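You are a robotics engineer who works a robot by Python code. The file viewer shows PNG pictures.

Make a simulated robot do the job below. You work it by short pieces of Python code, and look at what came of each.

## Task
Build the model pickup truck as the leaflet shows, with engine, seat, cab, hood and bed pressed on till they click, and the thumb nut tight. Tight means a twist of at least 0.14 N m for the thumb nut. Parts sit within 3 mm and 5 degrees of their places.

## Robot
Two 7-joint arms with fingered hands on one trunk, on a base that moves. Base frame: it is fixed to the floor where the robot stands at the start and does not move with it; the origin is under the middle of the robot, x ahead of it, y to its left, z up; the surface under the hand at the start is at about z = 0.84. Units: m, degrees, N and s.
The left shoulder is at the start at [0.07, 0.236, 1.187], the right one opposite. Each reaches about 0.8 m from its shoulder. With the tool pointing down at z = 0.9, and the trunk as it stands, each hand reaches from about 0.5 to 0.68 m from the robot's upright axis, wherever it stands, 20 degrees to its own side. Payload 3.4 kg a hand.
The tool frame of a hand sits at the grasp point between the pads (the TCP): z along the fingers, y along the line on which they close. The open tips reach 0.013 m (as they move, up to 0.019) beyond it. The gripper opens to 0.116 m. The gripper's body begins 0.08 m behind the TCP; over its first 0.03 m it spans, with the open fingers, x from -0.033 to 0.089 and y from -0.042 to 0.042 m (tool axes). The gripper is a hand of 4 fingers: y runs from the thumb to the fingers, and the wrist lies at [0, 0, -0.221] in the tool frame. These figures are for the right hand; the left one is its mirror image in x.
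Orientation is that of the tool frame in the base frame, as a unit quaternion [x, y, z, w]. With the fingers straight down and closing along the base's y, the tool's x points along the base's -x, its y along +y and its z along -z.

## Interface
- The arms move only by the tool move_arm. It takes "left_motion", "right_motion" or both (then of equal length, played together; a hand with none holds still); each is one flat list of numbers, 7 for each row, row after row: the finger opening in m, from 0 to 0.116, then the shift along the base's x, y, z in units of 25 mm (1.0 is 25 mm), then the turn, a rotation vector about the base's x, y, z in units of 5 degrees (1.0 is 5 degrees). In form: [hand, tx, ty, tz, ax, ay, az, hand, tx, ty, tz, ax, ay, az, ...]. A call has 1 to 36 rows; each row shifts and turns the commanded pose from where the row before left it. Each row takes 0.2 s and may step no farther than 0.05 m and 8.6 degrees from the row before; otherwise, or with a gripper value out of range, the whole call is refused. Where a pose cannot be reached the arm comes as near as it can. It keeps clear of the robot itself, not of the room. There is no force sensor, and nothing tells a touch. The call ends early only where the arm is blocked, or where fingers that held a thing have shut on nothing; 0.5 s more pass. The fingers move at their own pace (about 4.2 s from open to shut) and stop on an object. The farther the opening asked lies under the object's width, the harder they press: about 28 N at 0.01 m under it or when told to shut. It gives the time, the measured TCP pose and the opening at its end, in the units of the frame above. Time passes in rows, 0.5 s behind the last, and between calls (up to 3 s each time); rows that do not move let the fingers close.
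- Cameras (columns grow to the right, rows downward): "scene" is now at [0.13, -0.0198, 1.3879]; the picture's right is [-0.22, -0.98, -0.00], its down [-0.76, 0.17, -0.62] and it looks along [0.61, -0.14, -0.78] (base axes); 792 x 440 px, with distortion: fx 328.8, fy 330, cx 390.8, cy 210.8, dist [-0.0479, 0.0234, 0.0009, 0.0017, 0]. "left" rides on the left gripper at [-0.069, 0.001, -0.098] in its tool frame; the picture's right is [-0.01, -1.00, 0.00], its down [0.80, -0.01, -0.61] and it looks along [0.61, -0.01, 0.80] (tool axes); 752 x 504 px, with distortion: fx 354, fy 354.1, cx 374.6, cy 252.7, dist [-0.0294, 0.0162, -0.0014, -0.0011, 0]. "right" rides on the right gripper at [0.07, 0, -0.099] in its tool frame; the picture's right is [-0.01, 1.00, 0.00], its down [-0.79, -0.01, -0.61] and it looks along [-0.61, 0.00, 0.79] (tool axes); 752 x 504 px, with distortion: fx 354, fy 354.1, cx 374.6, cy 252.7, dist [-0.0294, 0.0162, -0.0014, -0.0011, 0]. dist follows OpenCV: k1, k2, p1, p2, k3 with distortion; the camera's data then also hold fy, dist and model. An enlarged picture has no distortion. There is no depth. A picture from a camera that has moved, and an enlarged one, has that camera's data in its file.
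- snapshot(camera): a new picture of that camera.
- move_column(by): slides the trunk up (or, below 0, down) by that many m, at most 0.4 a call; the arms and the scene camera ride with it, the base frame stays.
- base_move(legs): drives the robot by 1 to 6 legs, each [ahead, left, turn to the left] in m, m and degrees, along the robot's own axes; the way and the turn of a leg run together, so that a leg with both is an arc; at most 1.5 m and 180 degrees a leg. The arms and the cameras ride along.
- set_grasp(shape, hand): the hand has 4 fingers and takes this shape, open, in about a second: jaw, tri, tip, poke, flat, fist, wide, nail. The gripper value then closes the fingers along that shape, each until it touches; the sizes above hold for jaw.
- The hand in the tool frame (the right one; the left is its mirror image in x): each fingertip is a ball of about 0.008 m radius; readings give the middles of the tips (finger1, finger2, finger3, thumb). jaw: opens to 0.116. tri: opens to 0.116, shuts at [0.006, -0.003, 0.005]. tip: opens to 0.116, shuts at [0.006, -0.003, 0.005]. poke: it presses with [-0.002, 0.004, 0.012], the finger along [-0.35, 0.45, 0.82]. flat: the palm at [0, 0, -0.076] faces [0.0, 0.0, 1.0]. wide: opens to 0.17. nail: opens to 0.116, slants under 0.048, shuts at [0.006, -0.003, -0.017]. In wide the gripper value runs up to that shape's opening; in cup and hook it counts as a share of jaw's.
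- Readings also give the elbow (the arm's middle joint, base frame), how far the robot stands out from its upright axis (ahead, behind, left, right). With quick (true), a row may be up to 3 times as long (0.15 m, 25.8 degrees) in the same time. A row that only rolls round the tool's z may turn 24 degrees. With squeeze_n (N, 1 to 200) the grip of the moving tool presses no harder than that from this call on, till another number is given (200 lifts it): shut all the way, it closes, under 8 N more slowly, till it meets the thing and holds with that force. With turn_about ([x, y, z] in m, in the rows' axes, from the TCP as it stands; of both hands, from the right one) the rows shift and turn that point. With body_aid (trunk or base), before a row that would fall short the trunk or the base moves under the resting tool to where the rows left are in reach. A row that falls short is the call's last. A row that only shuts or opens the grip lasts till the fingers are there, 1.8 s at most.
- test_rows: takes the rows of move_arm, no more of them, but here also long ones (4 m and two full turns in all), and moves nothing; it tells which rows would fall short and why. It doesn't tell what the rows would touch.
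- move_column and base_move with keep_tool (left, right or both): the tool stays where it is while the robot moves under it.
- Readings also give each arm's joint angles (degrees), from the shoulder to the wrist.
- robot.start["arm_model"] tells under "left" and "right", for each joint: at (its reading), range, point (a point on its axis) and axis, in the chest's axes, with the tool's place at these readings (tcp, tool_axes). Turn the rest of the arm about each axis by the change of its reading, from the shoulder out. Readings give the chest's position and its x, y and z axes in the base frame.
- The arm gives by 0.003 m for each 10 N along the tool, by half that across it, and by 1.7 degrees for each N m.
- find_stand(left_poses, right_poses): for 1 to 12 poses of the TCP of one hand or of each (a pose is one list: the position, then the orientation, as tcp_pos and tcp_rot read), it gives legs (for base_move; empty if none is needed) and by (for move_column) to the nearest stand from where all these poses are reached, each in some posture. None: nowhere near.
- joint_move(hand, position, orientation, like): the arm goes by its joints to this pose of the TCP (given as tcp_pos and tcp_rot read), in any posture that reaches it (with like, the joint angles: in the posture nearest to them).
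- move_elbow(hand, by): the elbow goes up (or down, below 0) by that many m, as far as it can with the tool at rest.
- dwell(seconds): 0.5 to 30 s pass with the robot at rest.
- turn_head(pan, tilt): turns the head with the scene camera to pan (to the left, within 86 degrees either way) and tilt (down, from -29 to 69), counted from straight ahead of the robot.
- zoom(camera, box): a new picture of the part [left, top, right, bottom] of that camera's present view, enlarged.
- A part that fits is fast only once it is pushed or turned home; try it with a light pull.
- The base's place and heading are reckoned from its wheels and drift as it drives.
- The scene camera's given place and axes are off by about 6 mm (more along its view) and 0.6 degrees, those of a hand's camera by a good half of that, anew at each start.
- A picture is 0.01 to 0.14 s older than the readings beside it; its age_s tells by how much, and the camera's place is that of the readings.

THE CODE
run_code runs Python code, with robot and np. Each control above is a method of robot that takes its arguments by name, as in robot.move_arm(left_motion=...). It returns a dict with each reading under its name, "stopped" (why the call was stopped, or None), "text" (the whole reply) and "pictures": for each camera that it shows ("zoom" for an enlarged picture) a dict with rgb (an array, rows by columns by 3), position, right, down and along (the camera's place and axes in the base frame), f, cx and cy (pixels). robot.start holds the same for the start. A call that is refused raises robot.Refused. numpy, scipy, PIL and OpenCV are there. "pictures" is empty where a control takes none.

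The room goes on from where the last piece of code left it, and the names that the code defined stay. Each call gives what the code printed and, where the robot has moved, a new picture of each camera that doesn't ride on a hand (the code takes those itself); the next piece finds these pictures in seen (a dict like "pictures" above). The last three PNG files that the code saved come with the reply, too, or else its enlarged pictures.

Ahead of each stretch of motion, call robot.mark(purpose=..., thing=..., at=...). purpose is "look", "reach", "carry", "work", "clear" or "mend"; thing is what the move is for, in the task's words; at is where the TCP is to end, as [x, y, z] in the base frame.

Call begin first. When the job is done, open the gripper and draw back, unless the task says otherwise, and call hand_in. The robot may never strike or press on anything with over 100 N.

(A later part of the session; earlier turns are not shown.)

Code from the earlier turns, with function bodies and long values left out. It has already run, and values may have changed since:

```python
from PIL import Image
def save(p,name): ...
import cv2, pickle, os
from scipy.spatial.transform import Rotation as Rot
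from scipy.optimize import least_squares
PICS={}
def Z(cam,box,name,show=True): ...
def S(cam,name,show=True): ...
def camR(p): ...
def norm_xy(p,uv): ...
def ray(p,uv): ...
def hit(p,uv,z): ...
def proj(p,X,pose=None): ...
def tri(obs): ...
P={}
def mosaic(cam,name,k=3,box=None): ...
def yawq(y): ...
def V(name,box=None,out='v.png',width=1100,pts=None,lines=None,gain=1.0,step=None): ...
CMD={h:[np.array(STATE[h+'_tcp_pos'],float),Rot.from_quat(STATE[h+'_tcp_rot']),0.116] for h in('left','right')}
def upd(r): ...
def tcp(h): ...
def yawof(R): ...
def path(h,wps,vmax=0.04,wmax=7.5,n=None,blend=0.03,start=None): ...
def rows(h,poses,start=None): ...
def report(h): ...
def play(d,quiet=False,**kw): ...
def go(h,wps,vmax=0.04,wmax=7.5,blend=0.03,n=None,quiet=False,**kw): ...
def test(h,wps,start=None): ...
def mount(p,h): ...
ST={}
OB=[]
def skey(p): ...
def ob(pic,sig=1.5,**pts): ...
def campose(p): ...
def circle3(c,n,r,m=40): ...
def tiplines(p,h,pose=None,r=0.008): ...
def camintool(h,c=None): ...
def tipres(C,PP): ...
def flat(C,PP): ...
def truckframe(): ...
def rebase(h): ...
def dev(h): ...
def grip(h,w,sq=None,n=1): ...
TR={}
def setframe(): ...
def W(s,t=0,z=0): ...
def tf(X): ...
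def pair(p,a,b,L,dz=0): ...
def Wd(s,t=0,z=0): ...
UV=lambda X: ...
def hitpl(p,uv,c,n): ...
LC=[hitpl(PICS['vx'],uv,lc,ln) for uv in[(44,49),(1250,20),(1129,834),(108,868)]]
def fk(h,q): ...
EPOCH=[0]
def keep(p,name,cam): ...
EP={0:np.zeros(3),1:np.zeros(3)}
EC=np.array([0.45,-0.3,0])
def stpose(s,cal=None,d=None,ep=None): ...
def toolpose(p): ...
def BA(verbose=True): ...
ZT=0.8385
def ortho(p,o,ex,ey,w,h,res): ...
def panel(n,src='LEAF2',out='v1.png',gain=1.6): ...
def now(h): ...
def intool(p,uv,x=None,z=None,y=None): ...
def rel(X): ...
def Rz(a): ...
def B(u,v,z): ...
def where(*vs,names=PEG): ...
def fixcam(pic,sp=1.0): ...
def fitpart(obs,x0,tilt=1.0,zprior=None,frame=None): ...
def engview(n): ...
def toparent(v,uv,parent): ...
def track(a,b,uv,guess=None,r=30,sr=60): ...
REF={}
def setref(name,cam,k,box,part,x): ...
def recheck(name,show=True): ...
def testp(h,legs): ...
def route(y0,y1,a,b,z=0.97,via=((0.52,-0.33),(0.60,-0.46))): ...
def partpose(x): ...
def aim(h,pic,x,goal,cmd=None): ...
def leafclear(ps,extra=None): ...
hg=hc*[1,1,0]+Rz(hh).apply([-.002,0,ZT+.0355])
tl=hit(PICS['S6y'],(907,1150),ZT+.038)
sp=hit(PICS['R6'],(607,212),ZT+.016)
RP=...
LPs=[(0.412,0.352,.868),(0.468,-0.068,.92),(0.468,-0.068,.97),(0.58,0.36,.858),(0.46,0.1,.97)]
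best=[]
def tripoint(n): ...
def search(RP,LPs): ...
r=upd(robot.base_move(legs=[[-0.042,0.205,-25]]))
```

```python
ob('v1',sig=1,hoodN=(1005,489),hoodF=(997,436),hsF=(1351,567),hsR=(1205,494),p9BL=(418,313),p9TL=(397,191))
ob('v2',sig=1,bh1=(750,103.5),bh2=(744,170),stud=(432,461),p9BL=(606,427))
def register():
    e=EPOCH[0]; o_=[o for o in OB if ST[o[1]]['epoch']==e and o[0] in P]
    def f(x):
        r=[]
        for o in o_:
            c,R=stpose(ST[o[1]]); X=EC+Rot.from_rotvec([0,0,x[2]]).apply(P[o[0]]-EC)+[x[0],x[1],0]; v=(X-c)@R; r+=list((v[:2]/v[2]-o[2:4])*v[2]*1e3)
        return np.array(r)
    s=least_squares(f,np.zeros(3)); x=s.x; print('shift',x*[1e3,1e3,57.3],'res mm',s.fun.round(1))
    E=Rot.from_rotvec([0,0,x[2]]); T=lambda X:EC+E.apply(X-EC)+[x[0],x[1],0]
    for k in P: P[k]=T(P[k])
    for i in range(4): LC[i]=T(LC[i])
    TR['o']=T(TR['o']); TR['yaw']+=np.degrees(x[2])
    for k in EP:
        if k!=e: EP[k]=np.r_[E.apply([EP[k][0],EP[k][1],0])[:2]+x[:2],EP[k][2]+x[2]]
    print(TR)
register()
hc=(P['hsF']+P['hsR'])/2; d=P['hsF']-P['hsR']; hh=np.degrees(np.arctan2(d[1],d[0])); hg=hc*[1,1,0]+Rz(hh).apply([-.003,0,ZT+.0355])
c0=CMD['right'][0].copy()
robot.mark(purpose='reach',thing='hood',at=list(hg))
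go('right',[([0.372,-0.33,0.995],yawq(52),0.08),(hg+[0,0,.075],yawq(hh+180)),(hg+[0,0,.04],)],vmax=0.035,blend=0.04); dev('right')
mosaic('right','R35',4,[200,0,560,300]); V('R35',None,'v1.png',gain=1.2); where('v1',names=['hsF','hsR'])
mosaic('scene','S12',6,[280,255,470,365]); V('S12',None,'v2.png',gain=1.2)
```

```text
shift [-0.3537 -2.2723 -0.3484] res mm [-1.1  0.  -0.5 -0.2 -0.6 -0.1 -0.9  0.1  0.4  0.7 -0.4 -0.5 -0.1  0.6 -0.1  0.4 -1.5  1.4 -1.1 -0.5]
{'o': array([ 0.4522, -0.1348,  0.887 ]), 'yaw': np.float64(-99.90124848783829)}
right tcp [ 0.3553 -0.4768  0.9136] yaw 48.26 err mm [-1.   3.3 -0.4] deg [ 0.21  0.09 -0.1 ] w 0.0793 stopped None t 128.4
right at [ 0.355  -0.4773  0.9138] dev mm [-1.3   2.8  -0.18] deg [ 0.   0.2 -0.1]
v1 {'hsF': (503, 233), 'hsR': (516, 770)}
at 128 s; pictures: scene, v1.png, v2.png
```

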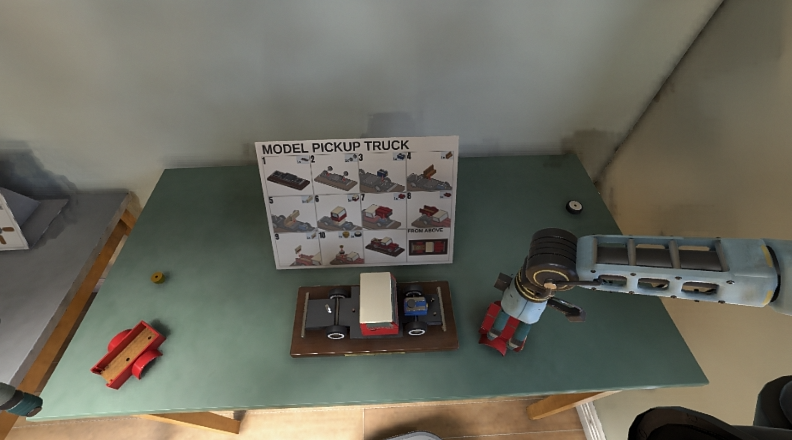

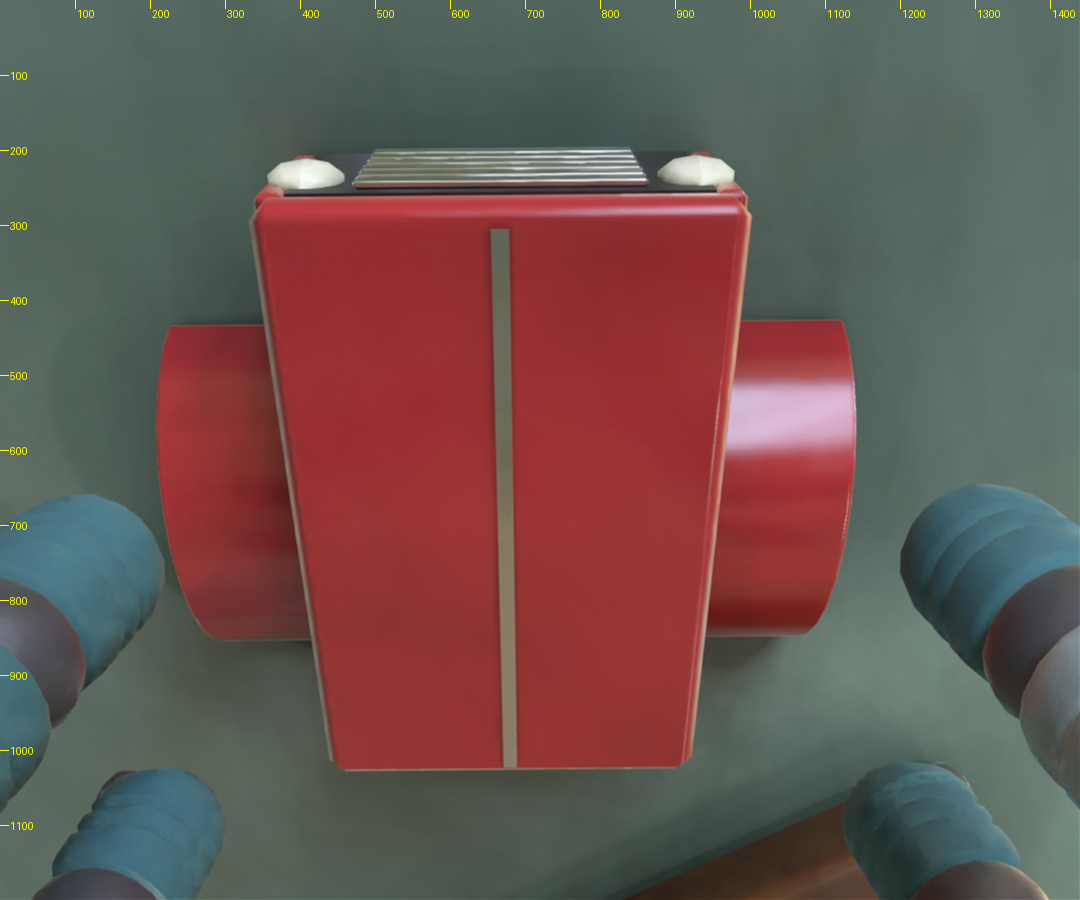

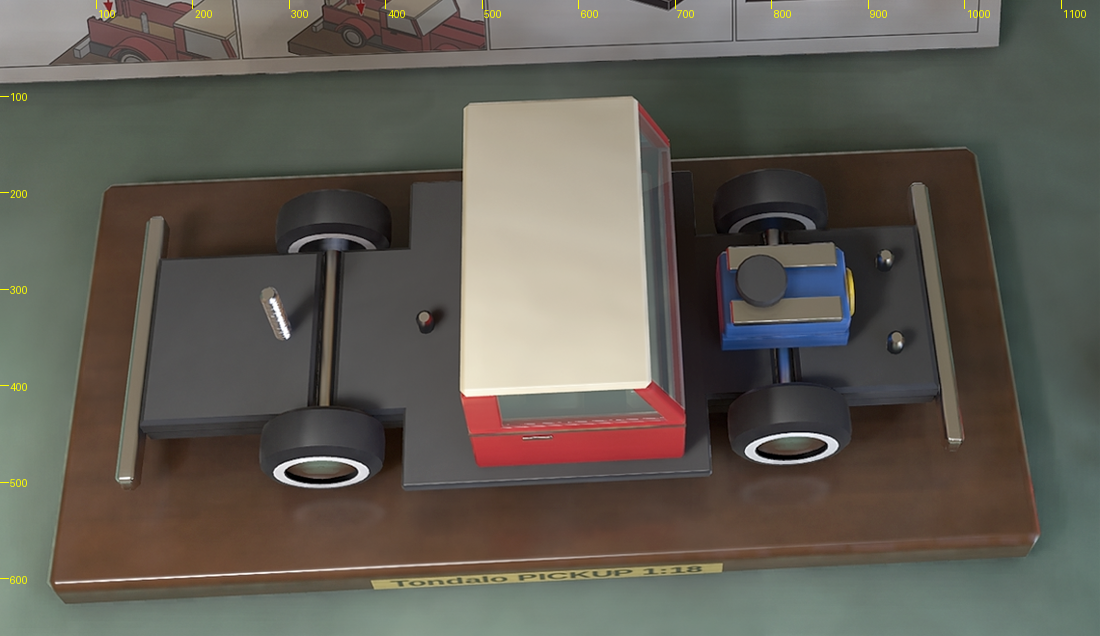

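```python
ob('v2',sig=1,stud=(268,293),bed=(423,316),hoodN=(898,337),hoodF=(887,255),wNF=(709,470),wNR=(405,484))
ob('v1',sig=1,hsF=(500,229),hsR=(510,767)); fixcam('v1',1.5)
p=PICS['v1']; t,Q=toolpose(p); a,b=rel(P['hsF']),rel(P['hsR']); print(a,b,t); PICS['hoodA']=p
print([rel(hit(p,uv,ZT+z)) for uv,z in[((170,326),.003),((841,320),.003),((345,771),.035),((680,767),.035),((250,217),.033),((751,213),.033),((296,156),.0005),((709,152),.0005)]])
m=(a+b)/2; dy=np.degrees(np.arctan2(a[1]-b[1],a[0]-b[0])); print(m,dy)
dxy=Q@np.array([m[0]-3,m[1],40])/1000; dxy[2]=0
c0=CMD['right'][0].copy(); dz=ZT+0.0358-t[2]; Rg=Rz(-dy)*CMD['right'][1]
if np.linalg.norm(dxy)<0.006:
    go('right',[(c0+dxy+[0,0,-.015],Rg,0.072),(c0+dxy+[0,0,dz],)],vmax=0.015); dev('right')
    mosaic('right','R36',4,[180,40,580,380]); V('R36',None,'v1.png',gain=1.2)
    grip('right',0.045,25)
    mosaic('right','R37',4,[180,40,580,380]); V('R37',None,'v2.png',gain=1.2); Z('scene',[450,285,582,365],'z1')
```

```text
cam fix [-0.17  0.6   0.54] [ 0.01 -0.    0.12] max res 1.8 tool [354.  -37.5  27.6]
[44.  -3.5 40.5] [-36.3  -3.5  39.8] [ 0.3543 -0.4771  0.9146]
[array([ 24.8, -55.3,  73. ]), array([24.3, 48.1, 73.3]), array([-37.6, -31.2,  40.9]), array([-37.6,  24.3,  41.1]), array([ 45.2, -33.4,  43.1]), array([44.9, 26.7, 43.3]), array([ 47.2, -33.1,  75.6]), array([46.9, 26. , 75.8])]
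[ 3.85 -3.5  40.15] 0.0
right tcp [ 0.3574 -0.4807  0.8751] yaw 48.26 err mm [-0.8  2.4  1.4] deg [ 0.1   0.05 -0.1 ] w 0.0715 stopped None t 129.9
right at [ 0.3573 -0.4809  0.8745] dev mm [-0.88  2.17  0.77] deg [ 0.02  0.1  -0.1 ]
right tcp [ 0.3573 -0.4807  0.8748] yaw 48.26 err mm [-0.9  2.4  1.1] deg [ 0.15 -0.06 -0.1 ] w 0.0531 stopped None t 131.2
[[0.0191, 0.0363, 0.0048], [-0.0184, 0.0355, 0.005], [-0.0189, -0.0337, 0.004], [0.0196, -0.0344, 0.0043]]
at 131 s; pictures: scene, v1.png, v2.png, z1.png
```

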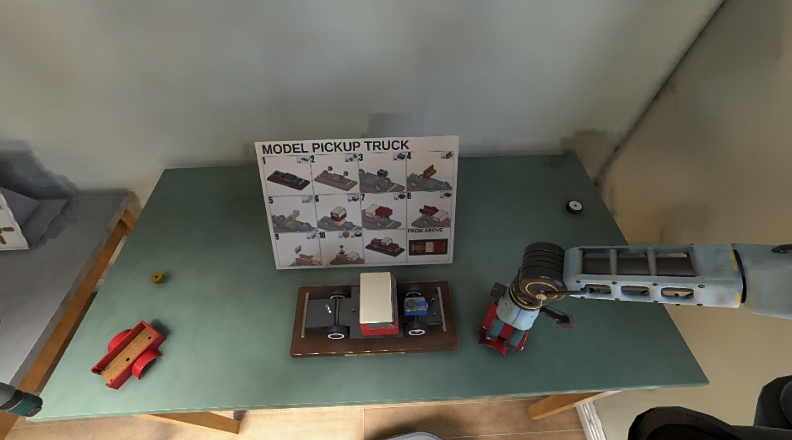

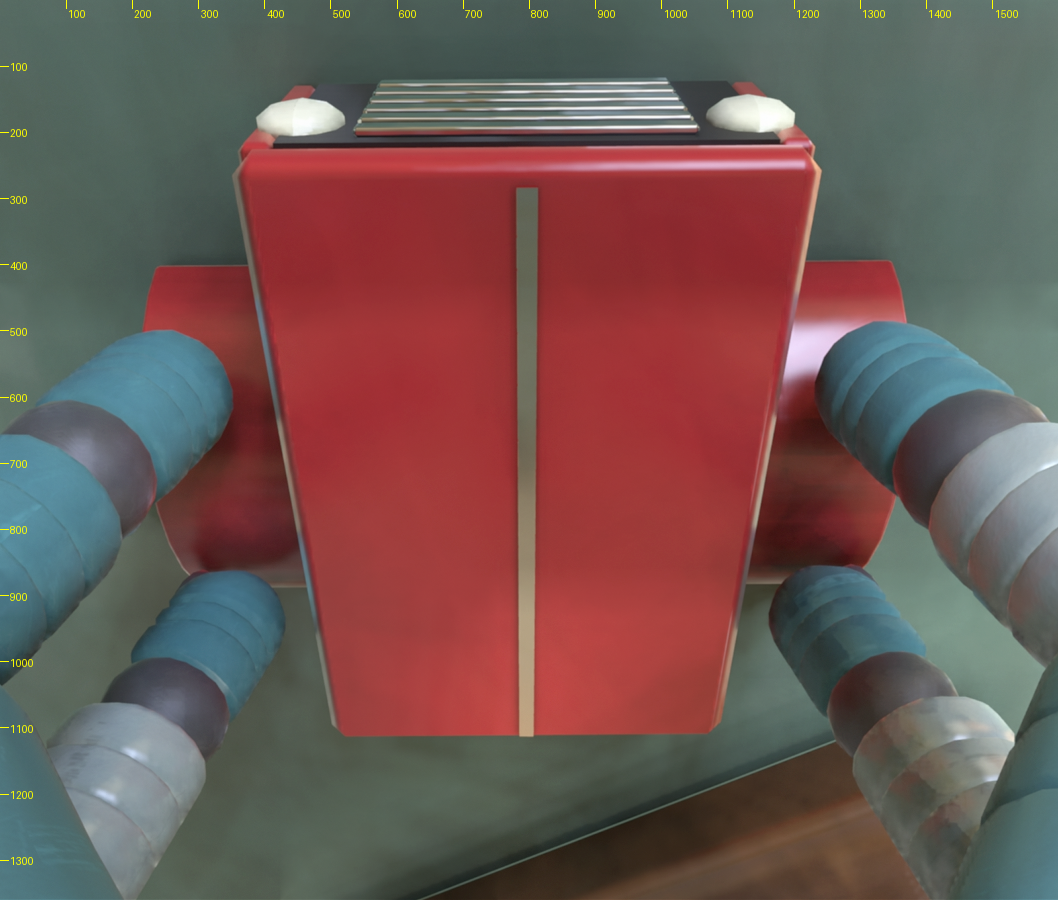

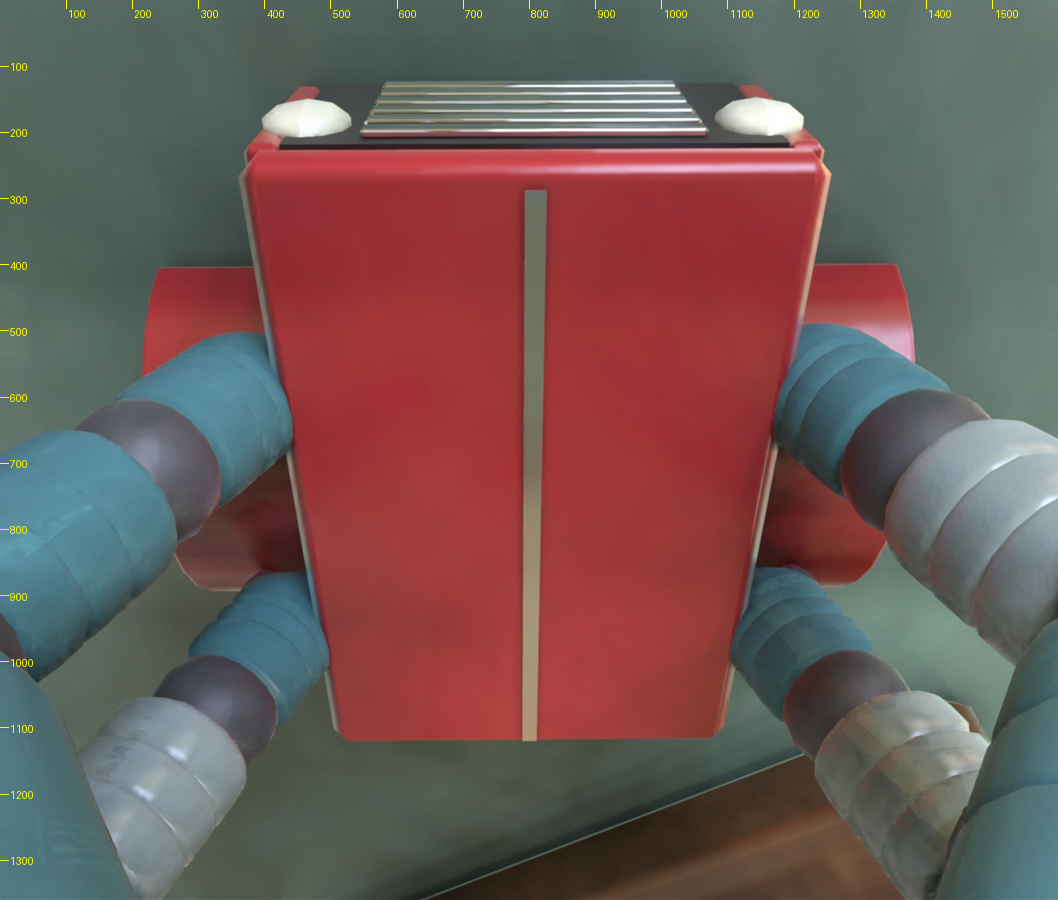

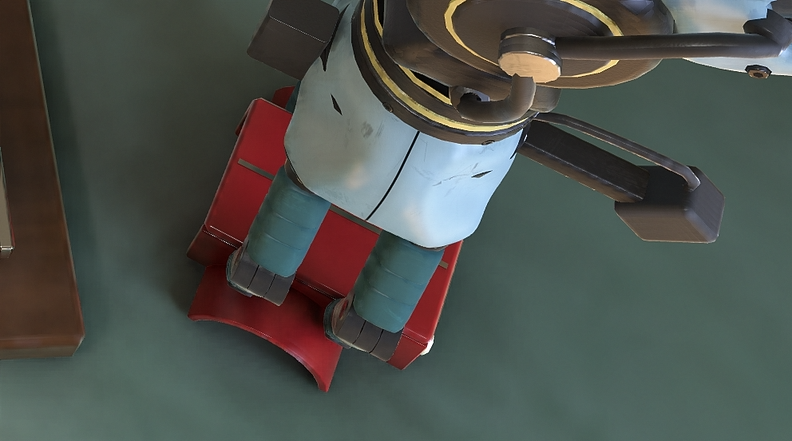

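```python
ob('v1',sig=1,hsF=(527,187),hsR=(526.5,736)); fixcam('v1',1.5)
p=PICS['v1']; zt=(P['hsF'][2]+P['hsR'][2])/2-0.0355
pts=np.array([hit(p,uv,zt+z) for uv,z in[((527,187),.0355),((526.5,736),.0355),((157,266),.003),((891,260),.003),((296,86),.0005),((750,82),.0005),((343,736),.035),((710,733),.035),((233,176),.033),((821,170),.033)]])
d=pts[0]-pts[1]; ya=np.degrees(np.arctan2(d[1],d[0])); c=(pts[0]+pts[1])/2; c[2]=zt
HM=Rz(-ya).apply(pts-c)*1e3; print(ya,c,HM.round(2))
t,Q=toolpose('v1')
a0=c+Q@[0,0.0007,0]; A0=Rz(ya); b0,B0=partpose(np.array([182,0,-0.5,0,0,0.])); D=B0*A0.inv(); tgt=b0+D.apply(t-a0); Rt=D*CMD['right'][1]; print(tf(tgt),yawof(Rt))
c0=CMD['right'][0].copy()
robot.mark(purpose='carry',thing='hood',at=list(tgt))
go('right',[(c0+[0,0,.095],),(tgt+Wd(7,0,50),Rt),(tgt+Wd(5,0,33),)],vmax=0.03,blend=0.03); dev('right')
mosaic('right','R38',4,[130,0,630,380]); V('R38',None,'v1.png',gain=1.3,width=1400); V('R38',[350,0,1650,600],'v2.png',gain=1.4,width=1500); where('v1','v2',names=['hoodN','hoodF','wNF','wFF','p12BR','tvBL','p12BL'])
Z('scene',[350,265,482,345],'z1')
```

```text
cam fix [-0.27  0.79  0.48] [ 0.01 -0.    0.14] max res 2.0 tool [356.6 -34.6 -12.7]
-131.9421015044973 [ 0.3544 -0.4824  0.8389] [[ 40.33  -0.    35.5 ]
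 [-40.33   0.    35.5 ]
 [ 21.    51.52   3.  ]
 [ 21.05 -51.47   3.  ]
 [ 43.28  29.13   0.5 ]
 [ 43.32 -28.98   0.5 ]
 [-40.6   28.1   35.  ]
 [-40.49 -28.08  35.  ]
 [ 40.94  29.96  33.  ]
 [ 41.08 -29.97  33.  ]]
[178.8   1.   34.9] 80.4040223358189
right tcp [ 0.4211 -0.3126  0.9555] yaw 80.43 err mm [-0.5  3.5  0.6] deg [0.09 0.07 0.03] w 0.0531 stopped None t 134.2
right at [ 0.4201 -0.313   0.9564] dev mm [-1.55  3.07  1.47] deg [-0.1   0.1   0.01]
v1 {'hoodN': (655, 230), 'hoodF': (489, 231), 'wNF': (804, 522), 'wFF': (347, 526), 'p12BL': (67, 370)}
v2 {'hoodN': (873, 448), 'hoodF': (550, 451)}
at 134 s; pictures: scene, v1.png, v2.png, z1.png
```

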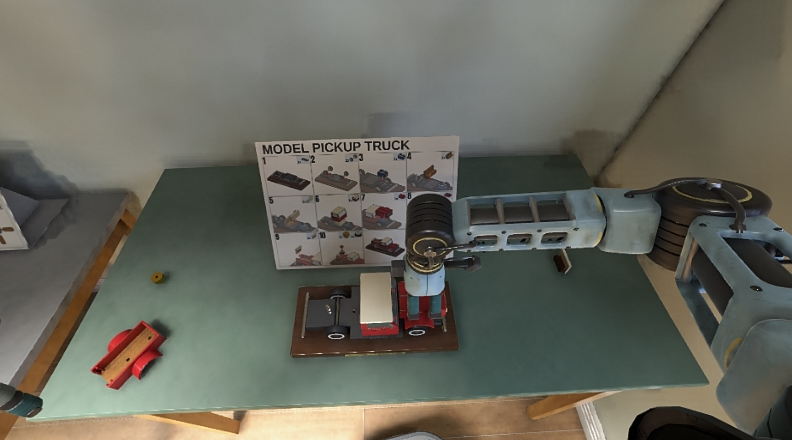

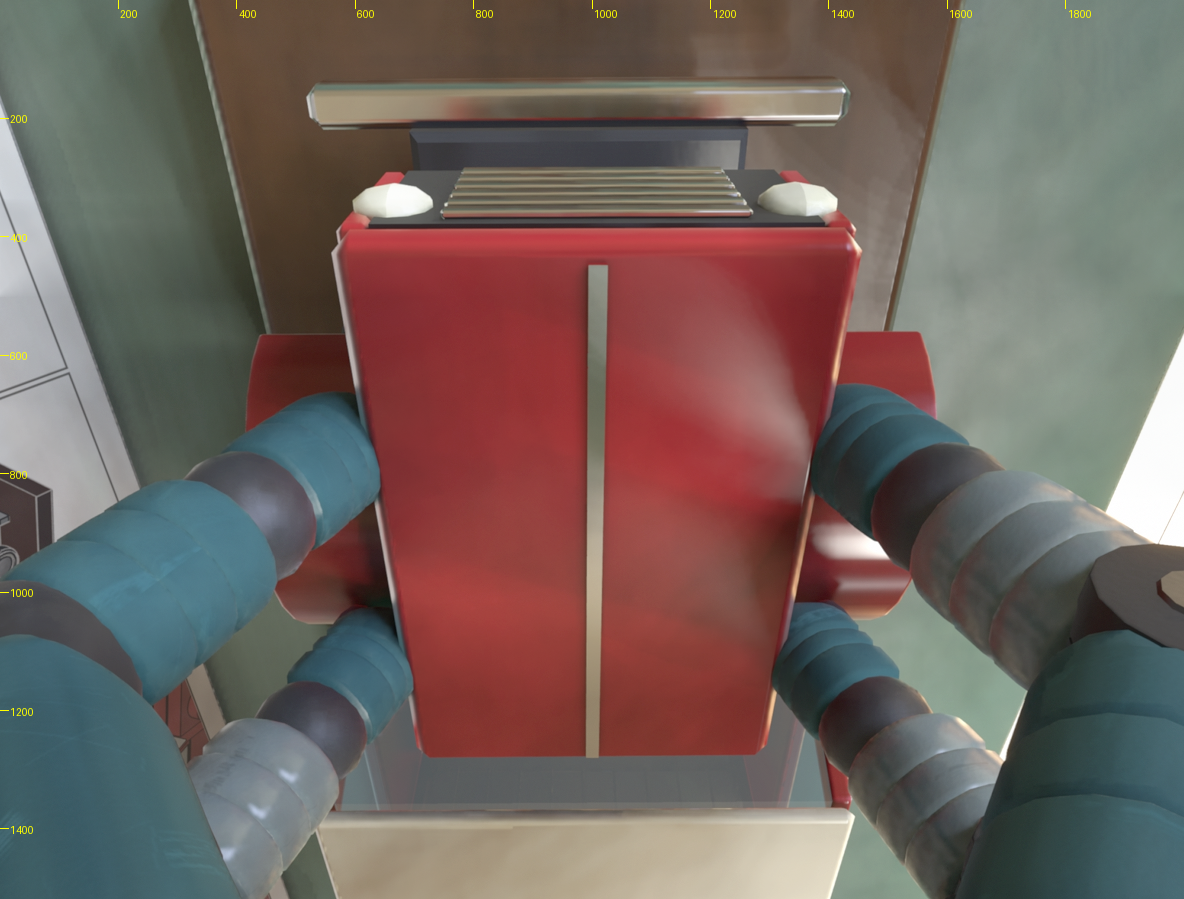

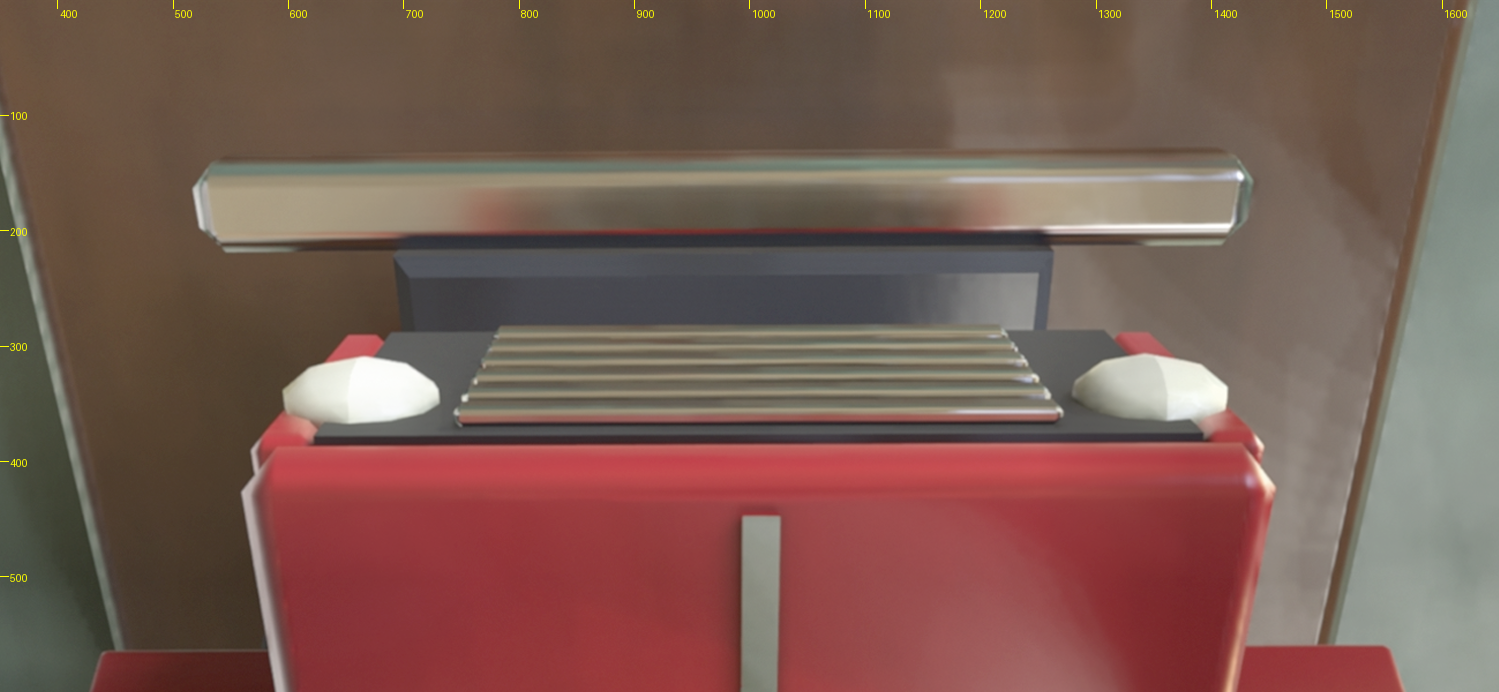

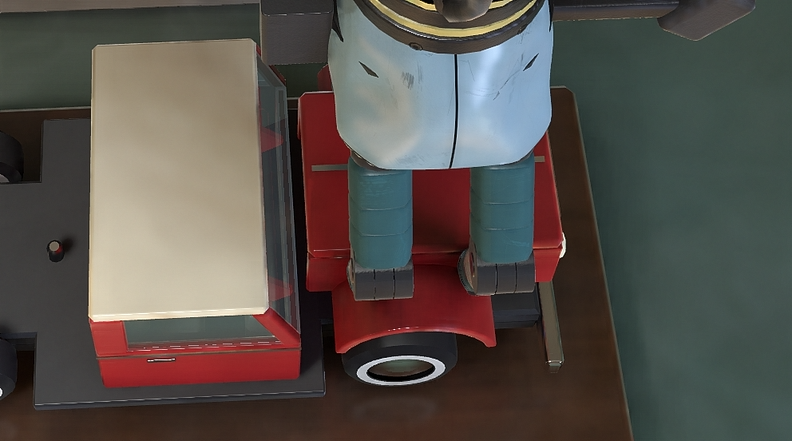

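```python
PICS['h1']=PICS['v1'];PICS['h2']=PICS['v2']
V('R3',[650,40,1620,400],'v3.png',gain=1.8,width=1500); print(proj(PICS['v3'],[P['hoodN'],P['hoodF']]))
```

```text
[[956.1719 431.2424]
 [531.3803 437.1375]]
at 134 s; pictures: v3.png
```

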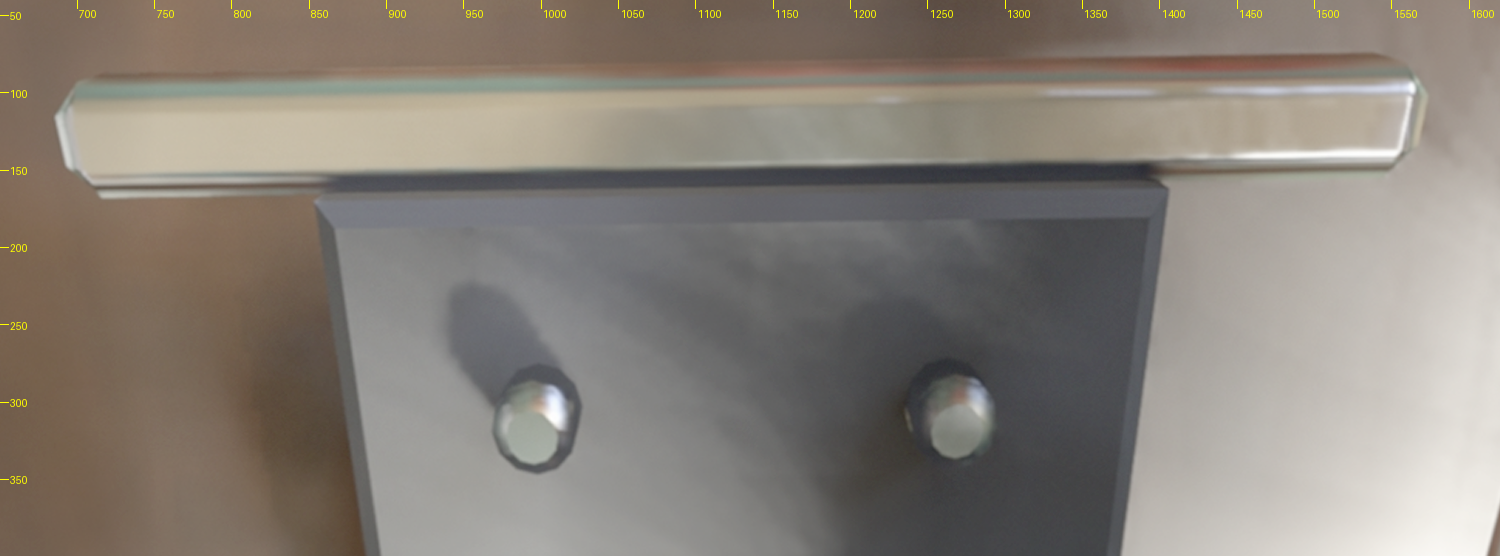

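```python
p=PICS['v3']
P['cfF']=hit(p,(335,228),TR['o'][2]-.0003); P['cfN']=hit(p,(1149,217),TR['o'][2]-.0003); print(tf(P['cfF']),tf(P['cfN']))
P['roofN']=W(125.0,-49.9,67.8)
ob('h2',sig=1.5,cfF=(410,278),cfN=(1039,273)); ob('h1',sig=1.2,p12BL=(67,368)); ob('h1',sig=3,roofN=(854,818))
fixcam('h1',1.5)
for n,a,b in[('buF',(55,116),(193,188)),('buN',(1427,97),(1252,178))]:
    X,e=tri([('v3',a),('h2',b)]); print(n,tf(X),e,[(z,tf(hit(p,a,TR['o'][2]+z/1e3)),tf(hit(PICS['h2'],b,TR['o'][2]+z/1e3))) for z in(4,)])
po=[('h2',HM[0],(761,516)),('h1',HM[1],(592,757)),('h2',HM[2],(102,652)),('h2',HM[3],(1389,646)),('h2',HM[4],(349,336)),('h2',HM[5],(1147,333)),('h1',HM[6],(429,757)),('h1',HM[7],(758,754)),('h2',HM[8],(242,494)),('h2',HM[9],(1276,490))]
x=fitpart(po,[185,0,33,0,0,0],tilt=0.5)
```

```text
[225.3  28.3  -0.3] [225.2 -28.5  -0.3]
cam fix [ 1.33  1.1  -1.82] [ 0.01 -0.03  0.  ] max res 0.7 tool [180.2  -0.8  68.5]
buF [231.6  48.4  -6.9] [0.06, 0.06] [(4, array([232.7,  44.6,   4. ]), array([232.9,  45.4,   4. ]))]
buN [231.9 -47.5  -4.2] [0.19, 0.19] [(4, array([232.5, -44.6,   4. ]), array([232.9, -45.2,   4. ]))]
part [183.45  -1.59  34.02   0.33  -0.08  -0.34] +- [0.06 0.06 0.12 0.1  0.1  0.06] res px [-0.   0.7  0.   0.7  0.6 -1.   0.7 -1.   0.4 -0.  -1.  -0.1 -2.2  0.8 -1.2  1.   0.7  1.1  0.  -1.1]
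at 134 s; pictures: none, as the robot has not moved
```

```python
P['buF']=hit(PICS['h2'],(193,188),TR['o'][2]-.005); P['buN']=hit(PICS['h2'],(1252,178),TR['o'][2]-.005)
ob('h2',buF=(193,188),buN=(1252,178))
setref('R38','right',4,[130,0,630,380],po,x); REF['r']=25; REF['world'].pop('roofN')
go('right',[aim('right','h1',x,[182,0,29,0,0,0]),aim('right','h1',x,[181.7,0,9,0,0,0])],vmax=0.007); dev('right')
x=recheck('R39'); V('R39',[350,0,1650,600],'v2.png',gain=1.4,width=1500); where('v2',names=['cfF','cfN','buF','buN']); where('v1',names=['p12BL','roofN'])
```

```text
right tcp [ 0.4228 -0.3111  0.9303] yaw 80.83 err mm [-0.8  3.6  0.4] deg [-0.05 -0.24  0.09] w 0.0531 stopped None t 135.8
right at [ 0.423  -0.3118  0.9301] dev mm [-0.61  2.84  0.23] deg [-0.18 -0.27  0.13]
cam fix [-0.22  1.57 -0.19] [ 0.01  0.03 -0.01] max res 1.8 tool [178.6   1.6  42.8]
lost [] shift in hand px [[-0.0, 0.0], [-0.0, -0.1], [0.4, -0.2], [0.2, 0.0], [0.0, 0.2], [-0.7, -0.3], [0.4, -0.1], [0.0, 0.1]]
part [181.72   0.74   8.17   0.24  -0.08   0.12] +- [0.08 0.07 0.13 0.13 0.11 0.07] res px [-0.   0.7  0.3  0.2  0.5 -0.9  1.1 -0.2 -0.5 -0.5 -2.5  0.3  0.9  1.1 -0.3 -1. ]
v2 {'cfF': (392, 306), 'cfN': (1126, 308), 'buF': (137, 199), 'buN': (1377, 199)}
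v1 {'p12BL': (16, 372)}
at 136 s; pictures: scene, v1.png, v2.png
```

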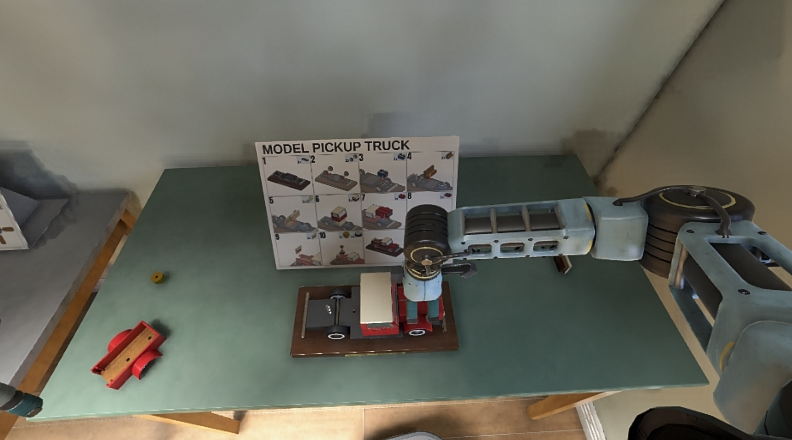

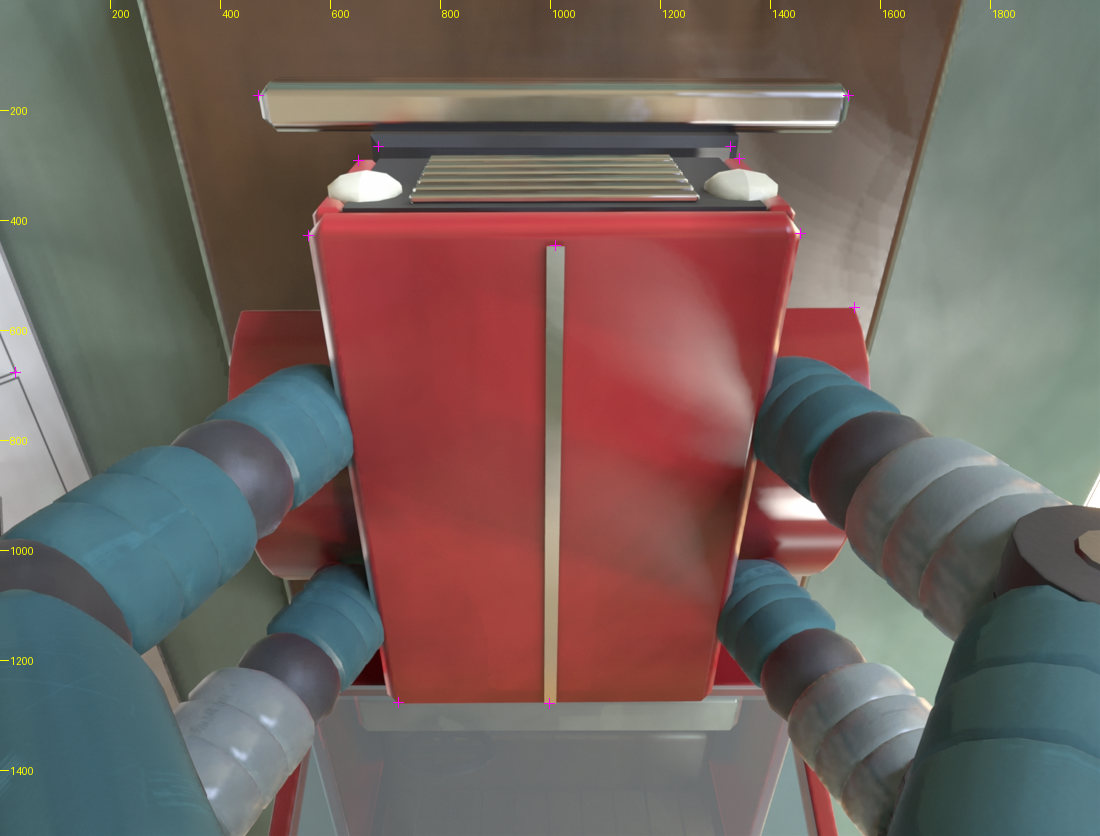

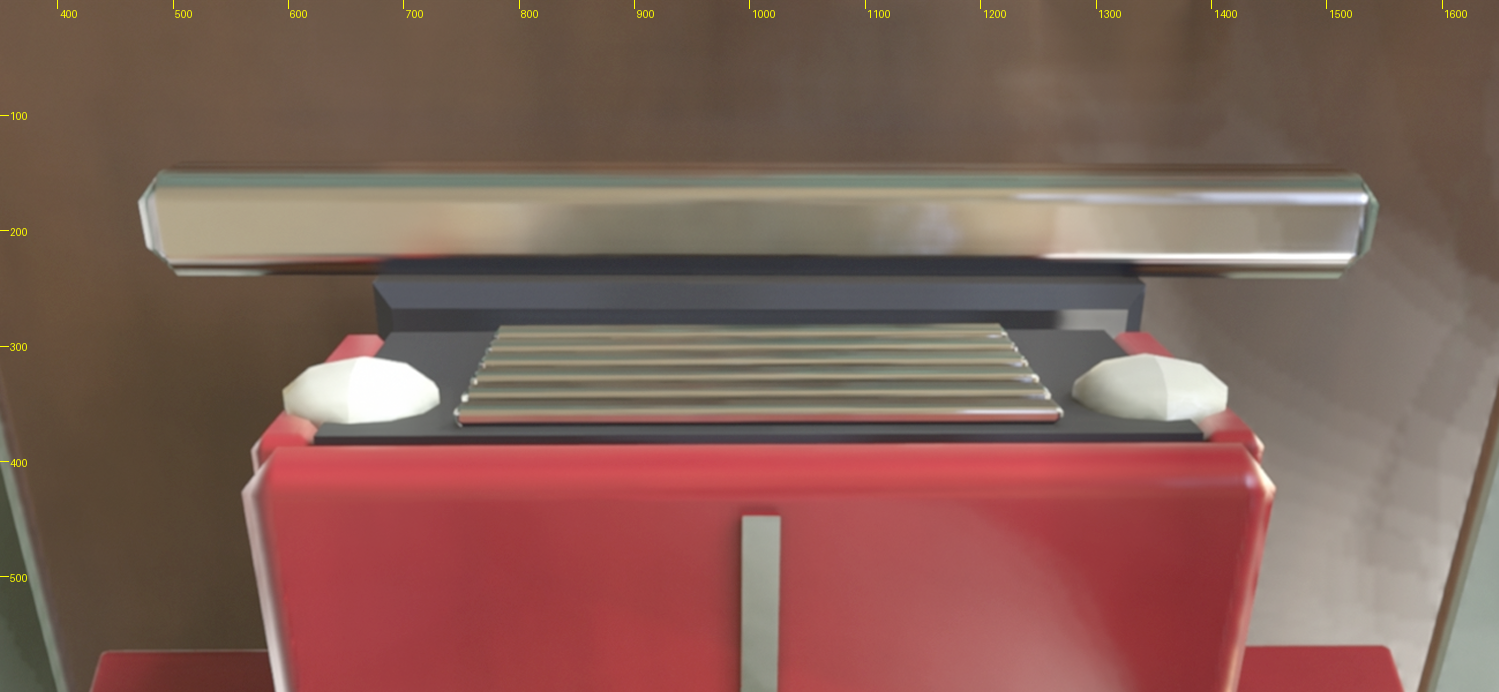

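```python
po=[('R39',m,uv) for m,uv in REF['part']]; setref('R39','right',4,[130,0,630,380],po,x); REF['world'].pop('p12BL')
go('right',[aim('right','R39',x,[181.7,0.05,7.3,0,0,0]),aim('right','R39',x,[181.7,0.05,2.5,0,0,0])],vmax=0.003); dev('right')
x=recheck('R40',False)
if x[2]<3.6 and abs(x[4])<1:
    robot.mark(purpose='work',thing='hood',at=list(tgt))
    cfree=list(CMD['right']); xf=x.copy()
    go('right',[(CMD['right'][0]+Wd(0,0,-x[2]-7.5),)],vmax=0.003); dev('right')
    x=recheck('R41')
else: V('R40',None,'v1.png')
```

```text
right tcp [ 0.4229 -0.3105  0.9239] yaw 80.83 err mm [-0.2  4.1 -0.3] deg [0.28 0.07 0.21] w 0.0531 stopped None t 136.9
right at [ 0.4227 -0.3119  0.9244] dev mm [-0.44  2.73  0.18] deg [0.17 0.07 0.21]
cam fix [ 0.19  2.23 -0.66] [ 0.03 -0.    0.01] max res 0.3 tool [178.6   1.2  37.3]
lost ['cfF', 'cfN'] shift in hand px [[0.0, 0.0], [-0.1, 5.7], [-0.2, -0.1], [0.1, -0.1], [-0.7, 0.2], [2.8, 0.3], [19.9, 33.0], [0.1, -0.0], [0.1, -0.1]]
part [181.45  -0.2    4.42  -0.58   1.27   0.28] +- [0.07 0.06 0.12 0.11 0.1  0.06] res px [ -0.6  -2.2   2.9   9.3   0.1   5.8   8.1   3.8   1.1   4.5   0.2   2.2 -14.8 -17.1  -3.6  -0.4   5.2  -4.3]
at 137 s; pictures: scene, v1.png
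```

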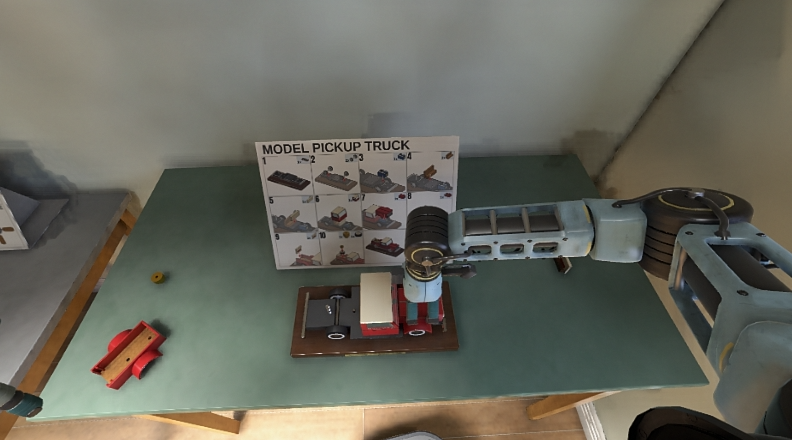

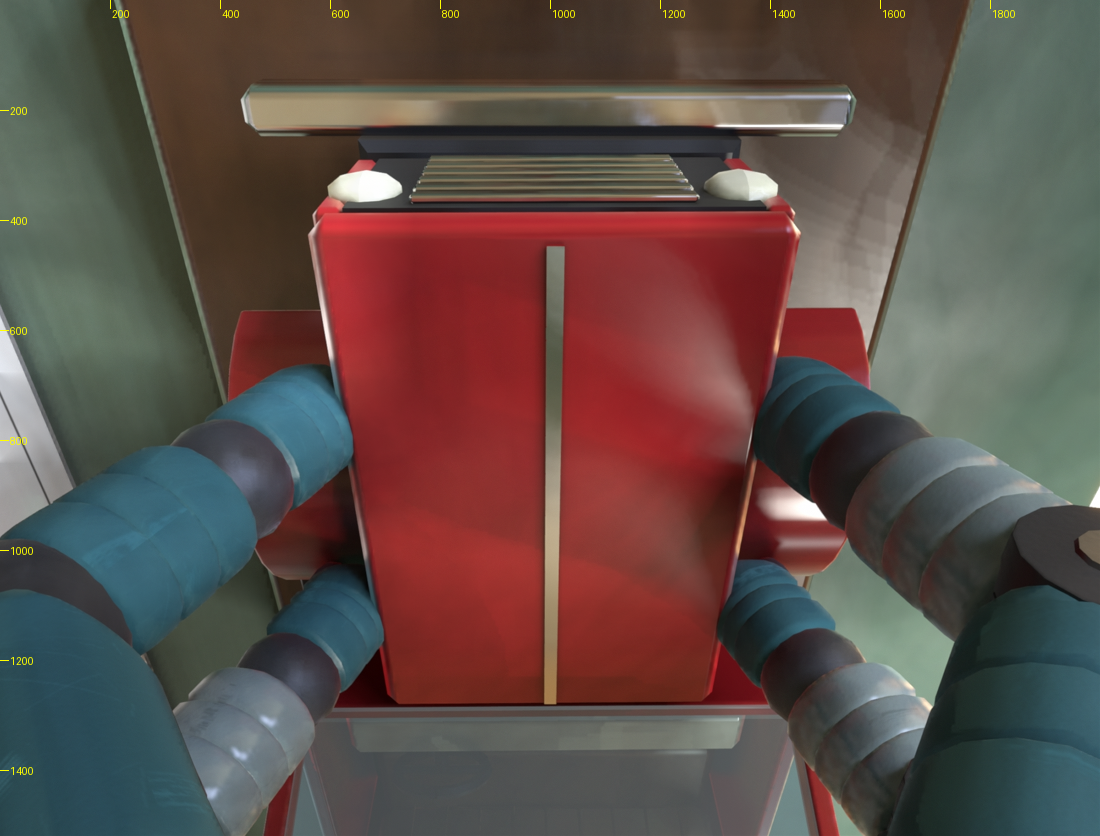

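```python
po=[('R40',m,uv) for m,uv in REF['part']]; x=fitpart(po,x); setref('R40','right',4,[130,0,630,380],[po[i] for i in(0,1,2,3,8,9)],x)
robot.mark(purpose='work',thing='hood',at=list(tgt))
go('right',[(CMD['right'][0]+Wd(0,0,-10.5),)],vmax=0.003); dev('right')
x=recheck('R41')
if x[2]<0:
    go('right',[(CMD['right'][0]+[0,0,0.0093],)],vmax=0.004); dev('right')
    x=recheck('R42',False)
```

```text
part [181.56   0.02   2.75  -0.27   0.31   0.13] +- [0.07 0.06 0.11 0.11 0.1  0.06] res px [ 0.2  0.8  0.9  0.4  1.  -0.7  0.6 -1.7  0.5  0.1 -0.9 -0.7 -2.7  0.7 -1.5  0.6  1.1  1.5  0.  -1.2]
right tcp [ 0.4225 -0.3112  0.9201] yaw 80.92 err mm [-0.6  3.4  6.4] deg [ 0.34 -0.18  0.3 ] w 0.0531 stopped None t 138.4
right at [ 0.422  -0.3117  0.9206] dev mm [-1.1   2.92  6.89] deg [ 0.21 -0.34  0.4 ]
cam fix [ 0.82  1.72 -0.57] [ 0.03 -0.   -0.08] max res 1.1 tool [178.1   0.9  33.6]
lost [] shift in hand px [[1.4, 3.7], [-1.9, -0.4], [4.9, 0.1], [-2.0, 3.1], [5.0, 3.2]]
part [181.24  -0.03  -0.18   0.07   0.14   0.13] +- [0.1  0.08 0.19 0.13 0.17 0.08] res px [-0.1  0.3 -0.1 -0.4  0.   0.4  0.2  0.3  0.  -0.6]
right tcp [ 0.4225 -0.3113  0.9206] yaw 80.92 err mm [-0.6  3.3 -2.4] deg [ 0.19 -0.01  0.3 ] w 0.0531 stopped None t 139.4
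right at [ 0.422  -0.3113  0.921 ] dev mm [-1.09  3.29 -1.99] deg [ 0.12 -0.03  0.27]
cam fix [ 0.95  0.82 -0.32] [ 0.01 -0.01 -0.04] max res 0.5 tool [178.2   1.   34.2]
lost [] shift in hand px [[1.8, 1.8], [-0.9, -0.2], [0.4, -1.8], [0.3, 2.5], [2.1, 0.9]]
part [181.24   0.01  -0.15   0.03   0.11   0.08] +- [0.1  0.08 0.19 0.13 0.17 0.08] res px [-0.2  0.5 -0.4 -0.3  0.2  0.3  0.4  0.1 -0.1 -0.7]
at 139 s; pictures: scene, v1.png
```

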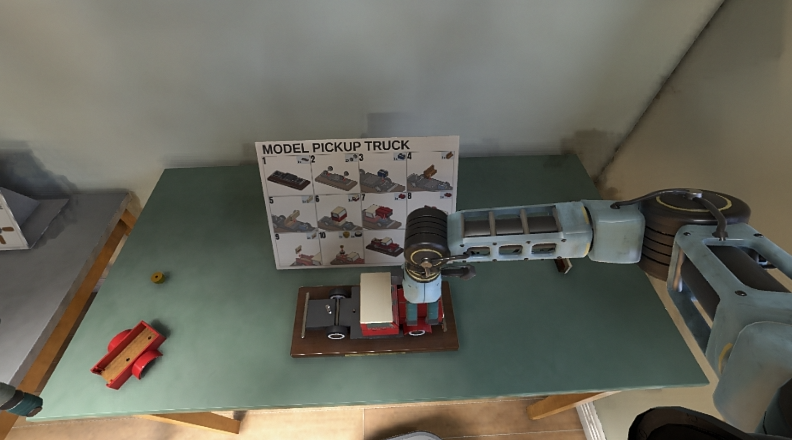

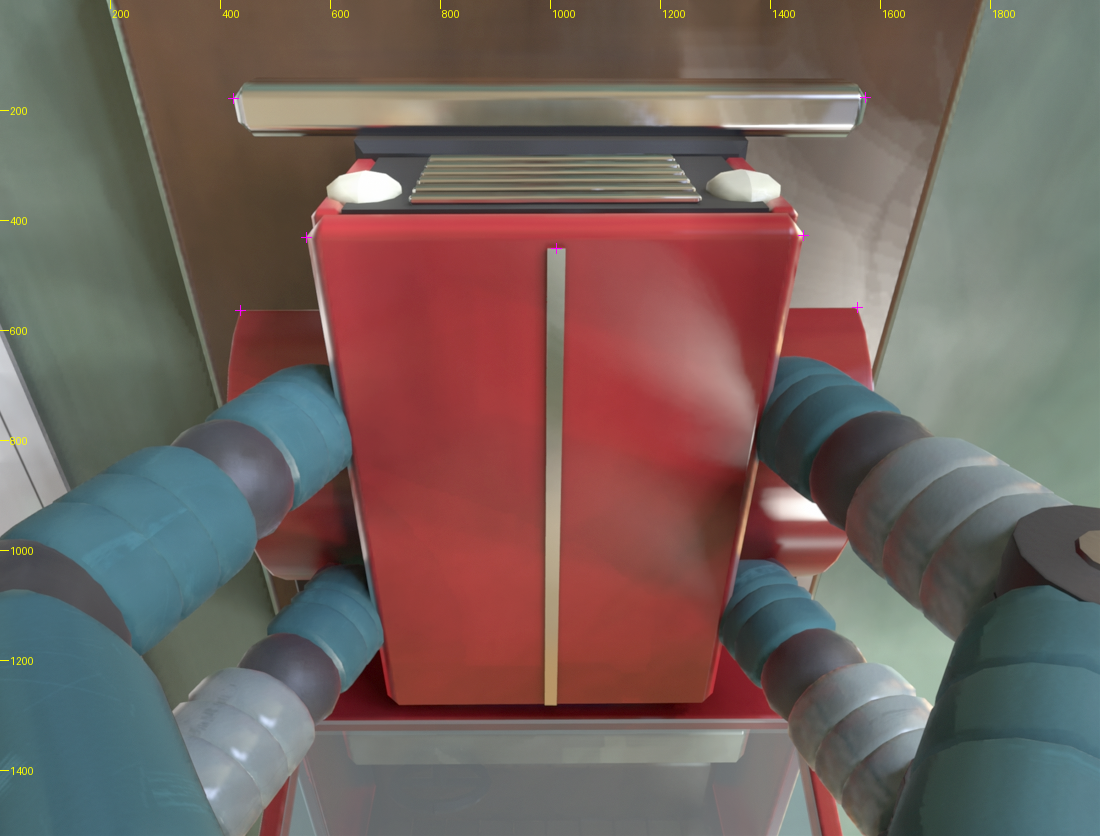

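```python
V('S6y',[680,980,980,1320],'vx.png'); V('S4',None,'vy.png'); V('R15',[1980,820,2256,1100],'vz.png')
for f in('vx','vy','vz'): os.remove(f+'.png')
a,e=tri([('vx',(461,312)),('vy',(610,227))]); print(a,e); b,e=tri([('vx',(484,641)),('vy',(661,295))]); print(b,e)
A_,e=tri([('vx',(592,181)),('vy',(634,175))]); print(A_,e); B_,e=tri([('vx',(638,697)),('vy',(716,281))]); print(B_,e)
print(tri([('vx',(395,779)),('vy',(648,346))]),tri([('vx',(441,799)),('vy',(660,345))]),tri([('vx',(549,720)),('vy',(692,300))]))
th=np.degrees(np.arctan2(*(A_-B_)[[1,0]])); tc=(A_+B_)/2; print(th,np.degrees(np.arctan2(*(a-b)[[1,0]])),tc,np.linalg.norm(A_-B_))
c0=CMD['right'][0].copy()
testp('right',[(c0+[0,0,.04],),(tc+[0,0,.05],yawq(th+180)),(tc,),(tc+[0,0,.13],),(W(-40,0,125),yawq(170)),(W(-40,0,40),)])
bd=P['bh2']-P['bh1']; bh=np.degrees(np.arctan2(bd[1],bd[0])); bg=P['bh1']*[1,1,0]+Rz(bh).apply([.0146,0,ZT+.03])
testp('left',[(bg+[0,0,.07],yawq(bh+180)),(bg,),(bg+[0,0,.12],),(W(14,0,90),yawq(80.1)),(W(14,0,30),)])
for k in('bh1','bh2','bRL','bRR','bFL','bFR'): print(k,(Rz(-bh).apply(P[k]-P['bh1']*[1,1,0]-[0,0,ZT])*1e3).round(1))
BO=P['bh1']*[1,1,0]+[0,0,ZT]
for i,src in enumerate(['R1','R31']):
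    im=ortho(src,BO+Rz(bh).apply([-.05,-.030 if i==0 else -.0515,.04]),Rz(bh).apply([1,0,0]),[0,0,-1],0.125,0.045,0.0001); Image.fromarray(im).save('v%d.png'%(i+1))
im=ortho('R1',BO+Rz(bh).apply([-.05,-.0515,.04]),Rz(bh).apply([1,0,0]),[0,0,-1],0.125,0.045,0.0001); Image.fromarray(im).save('v3.png')
```

```text
[ 0.4834 -0.686   0.8578] [0.16, 0.16]
[ 0.452  -0.6802  0.8581] [0.02, 0.02]
[ 0.4917 -0.6901  0.8745] [0.18, 0.18]
[ 0.4436 -0.682   0.8743] [0.11, 0.11]
(array([ 0.443 , -0.6795,  0.8418]), [0.2, 0.2]) (array([ 0.4418, -0.6827,  0.8428]), [0.1, 0.1]) (array([ 0.4433, -0.6795,  0.8655]), [0.08, 0.08])
-9.591163727319023 -10.349878040356732 [ 0.4677 -0.686   0.8744] 0.04868966436207958
every row is in reach
every row is in reach
bh1 [0.  0.  6.7]
bh2 [49.8  0.   6.3]
bRL [-44.4  29.5  28.2]
bRR [-44.4 -29.5  28. ]
bFL [66.7 29.6 27.4]
bFR [ 66.  -29.7  27.9]
at 139 s; pictures: scene, v1.png, v2.png, v3.png
```

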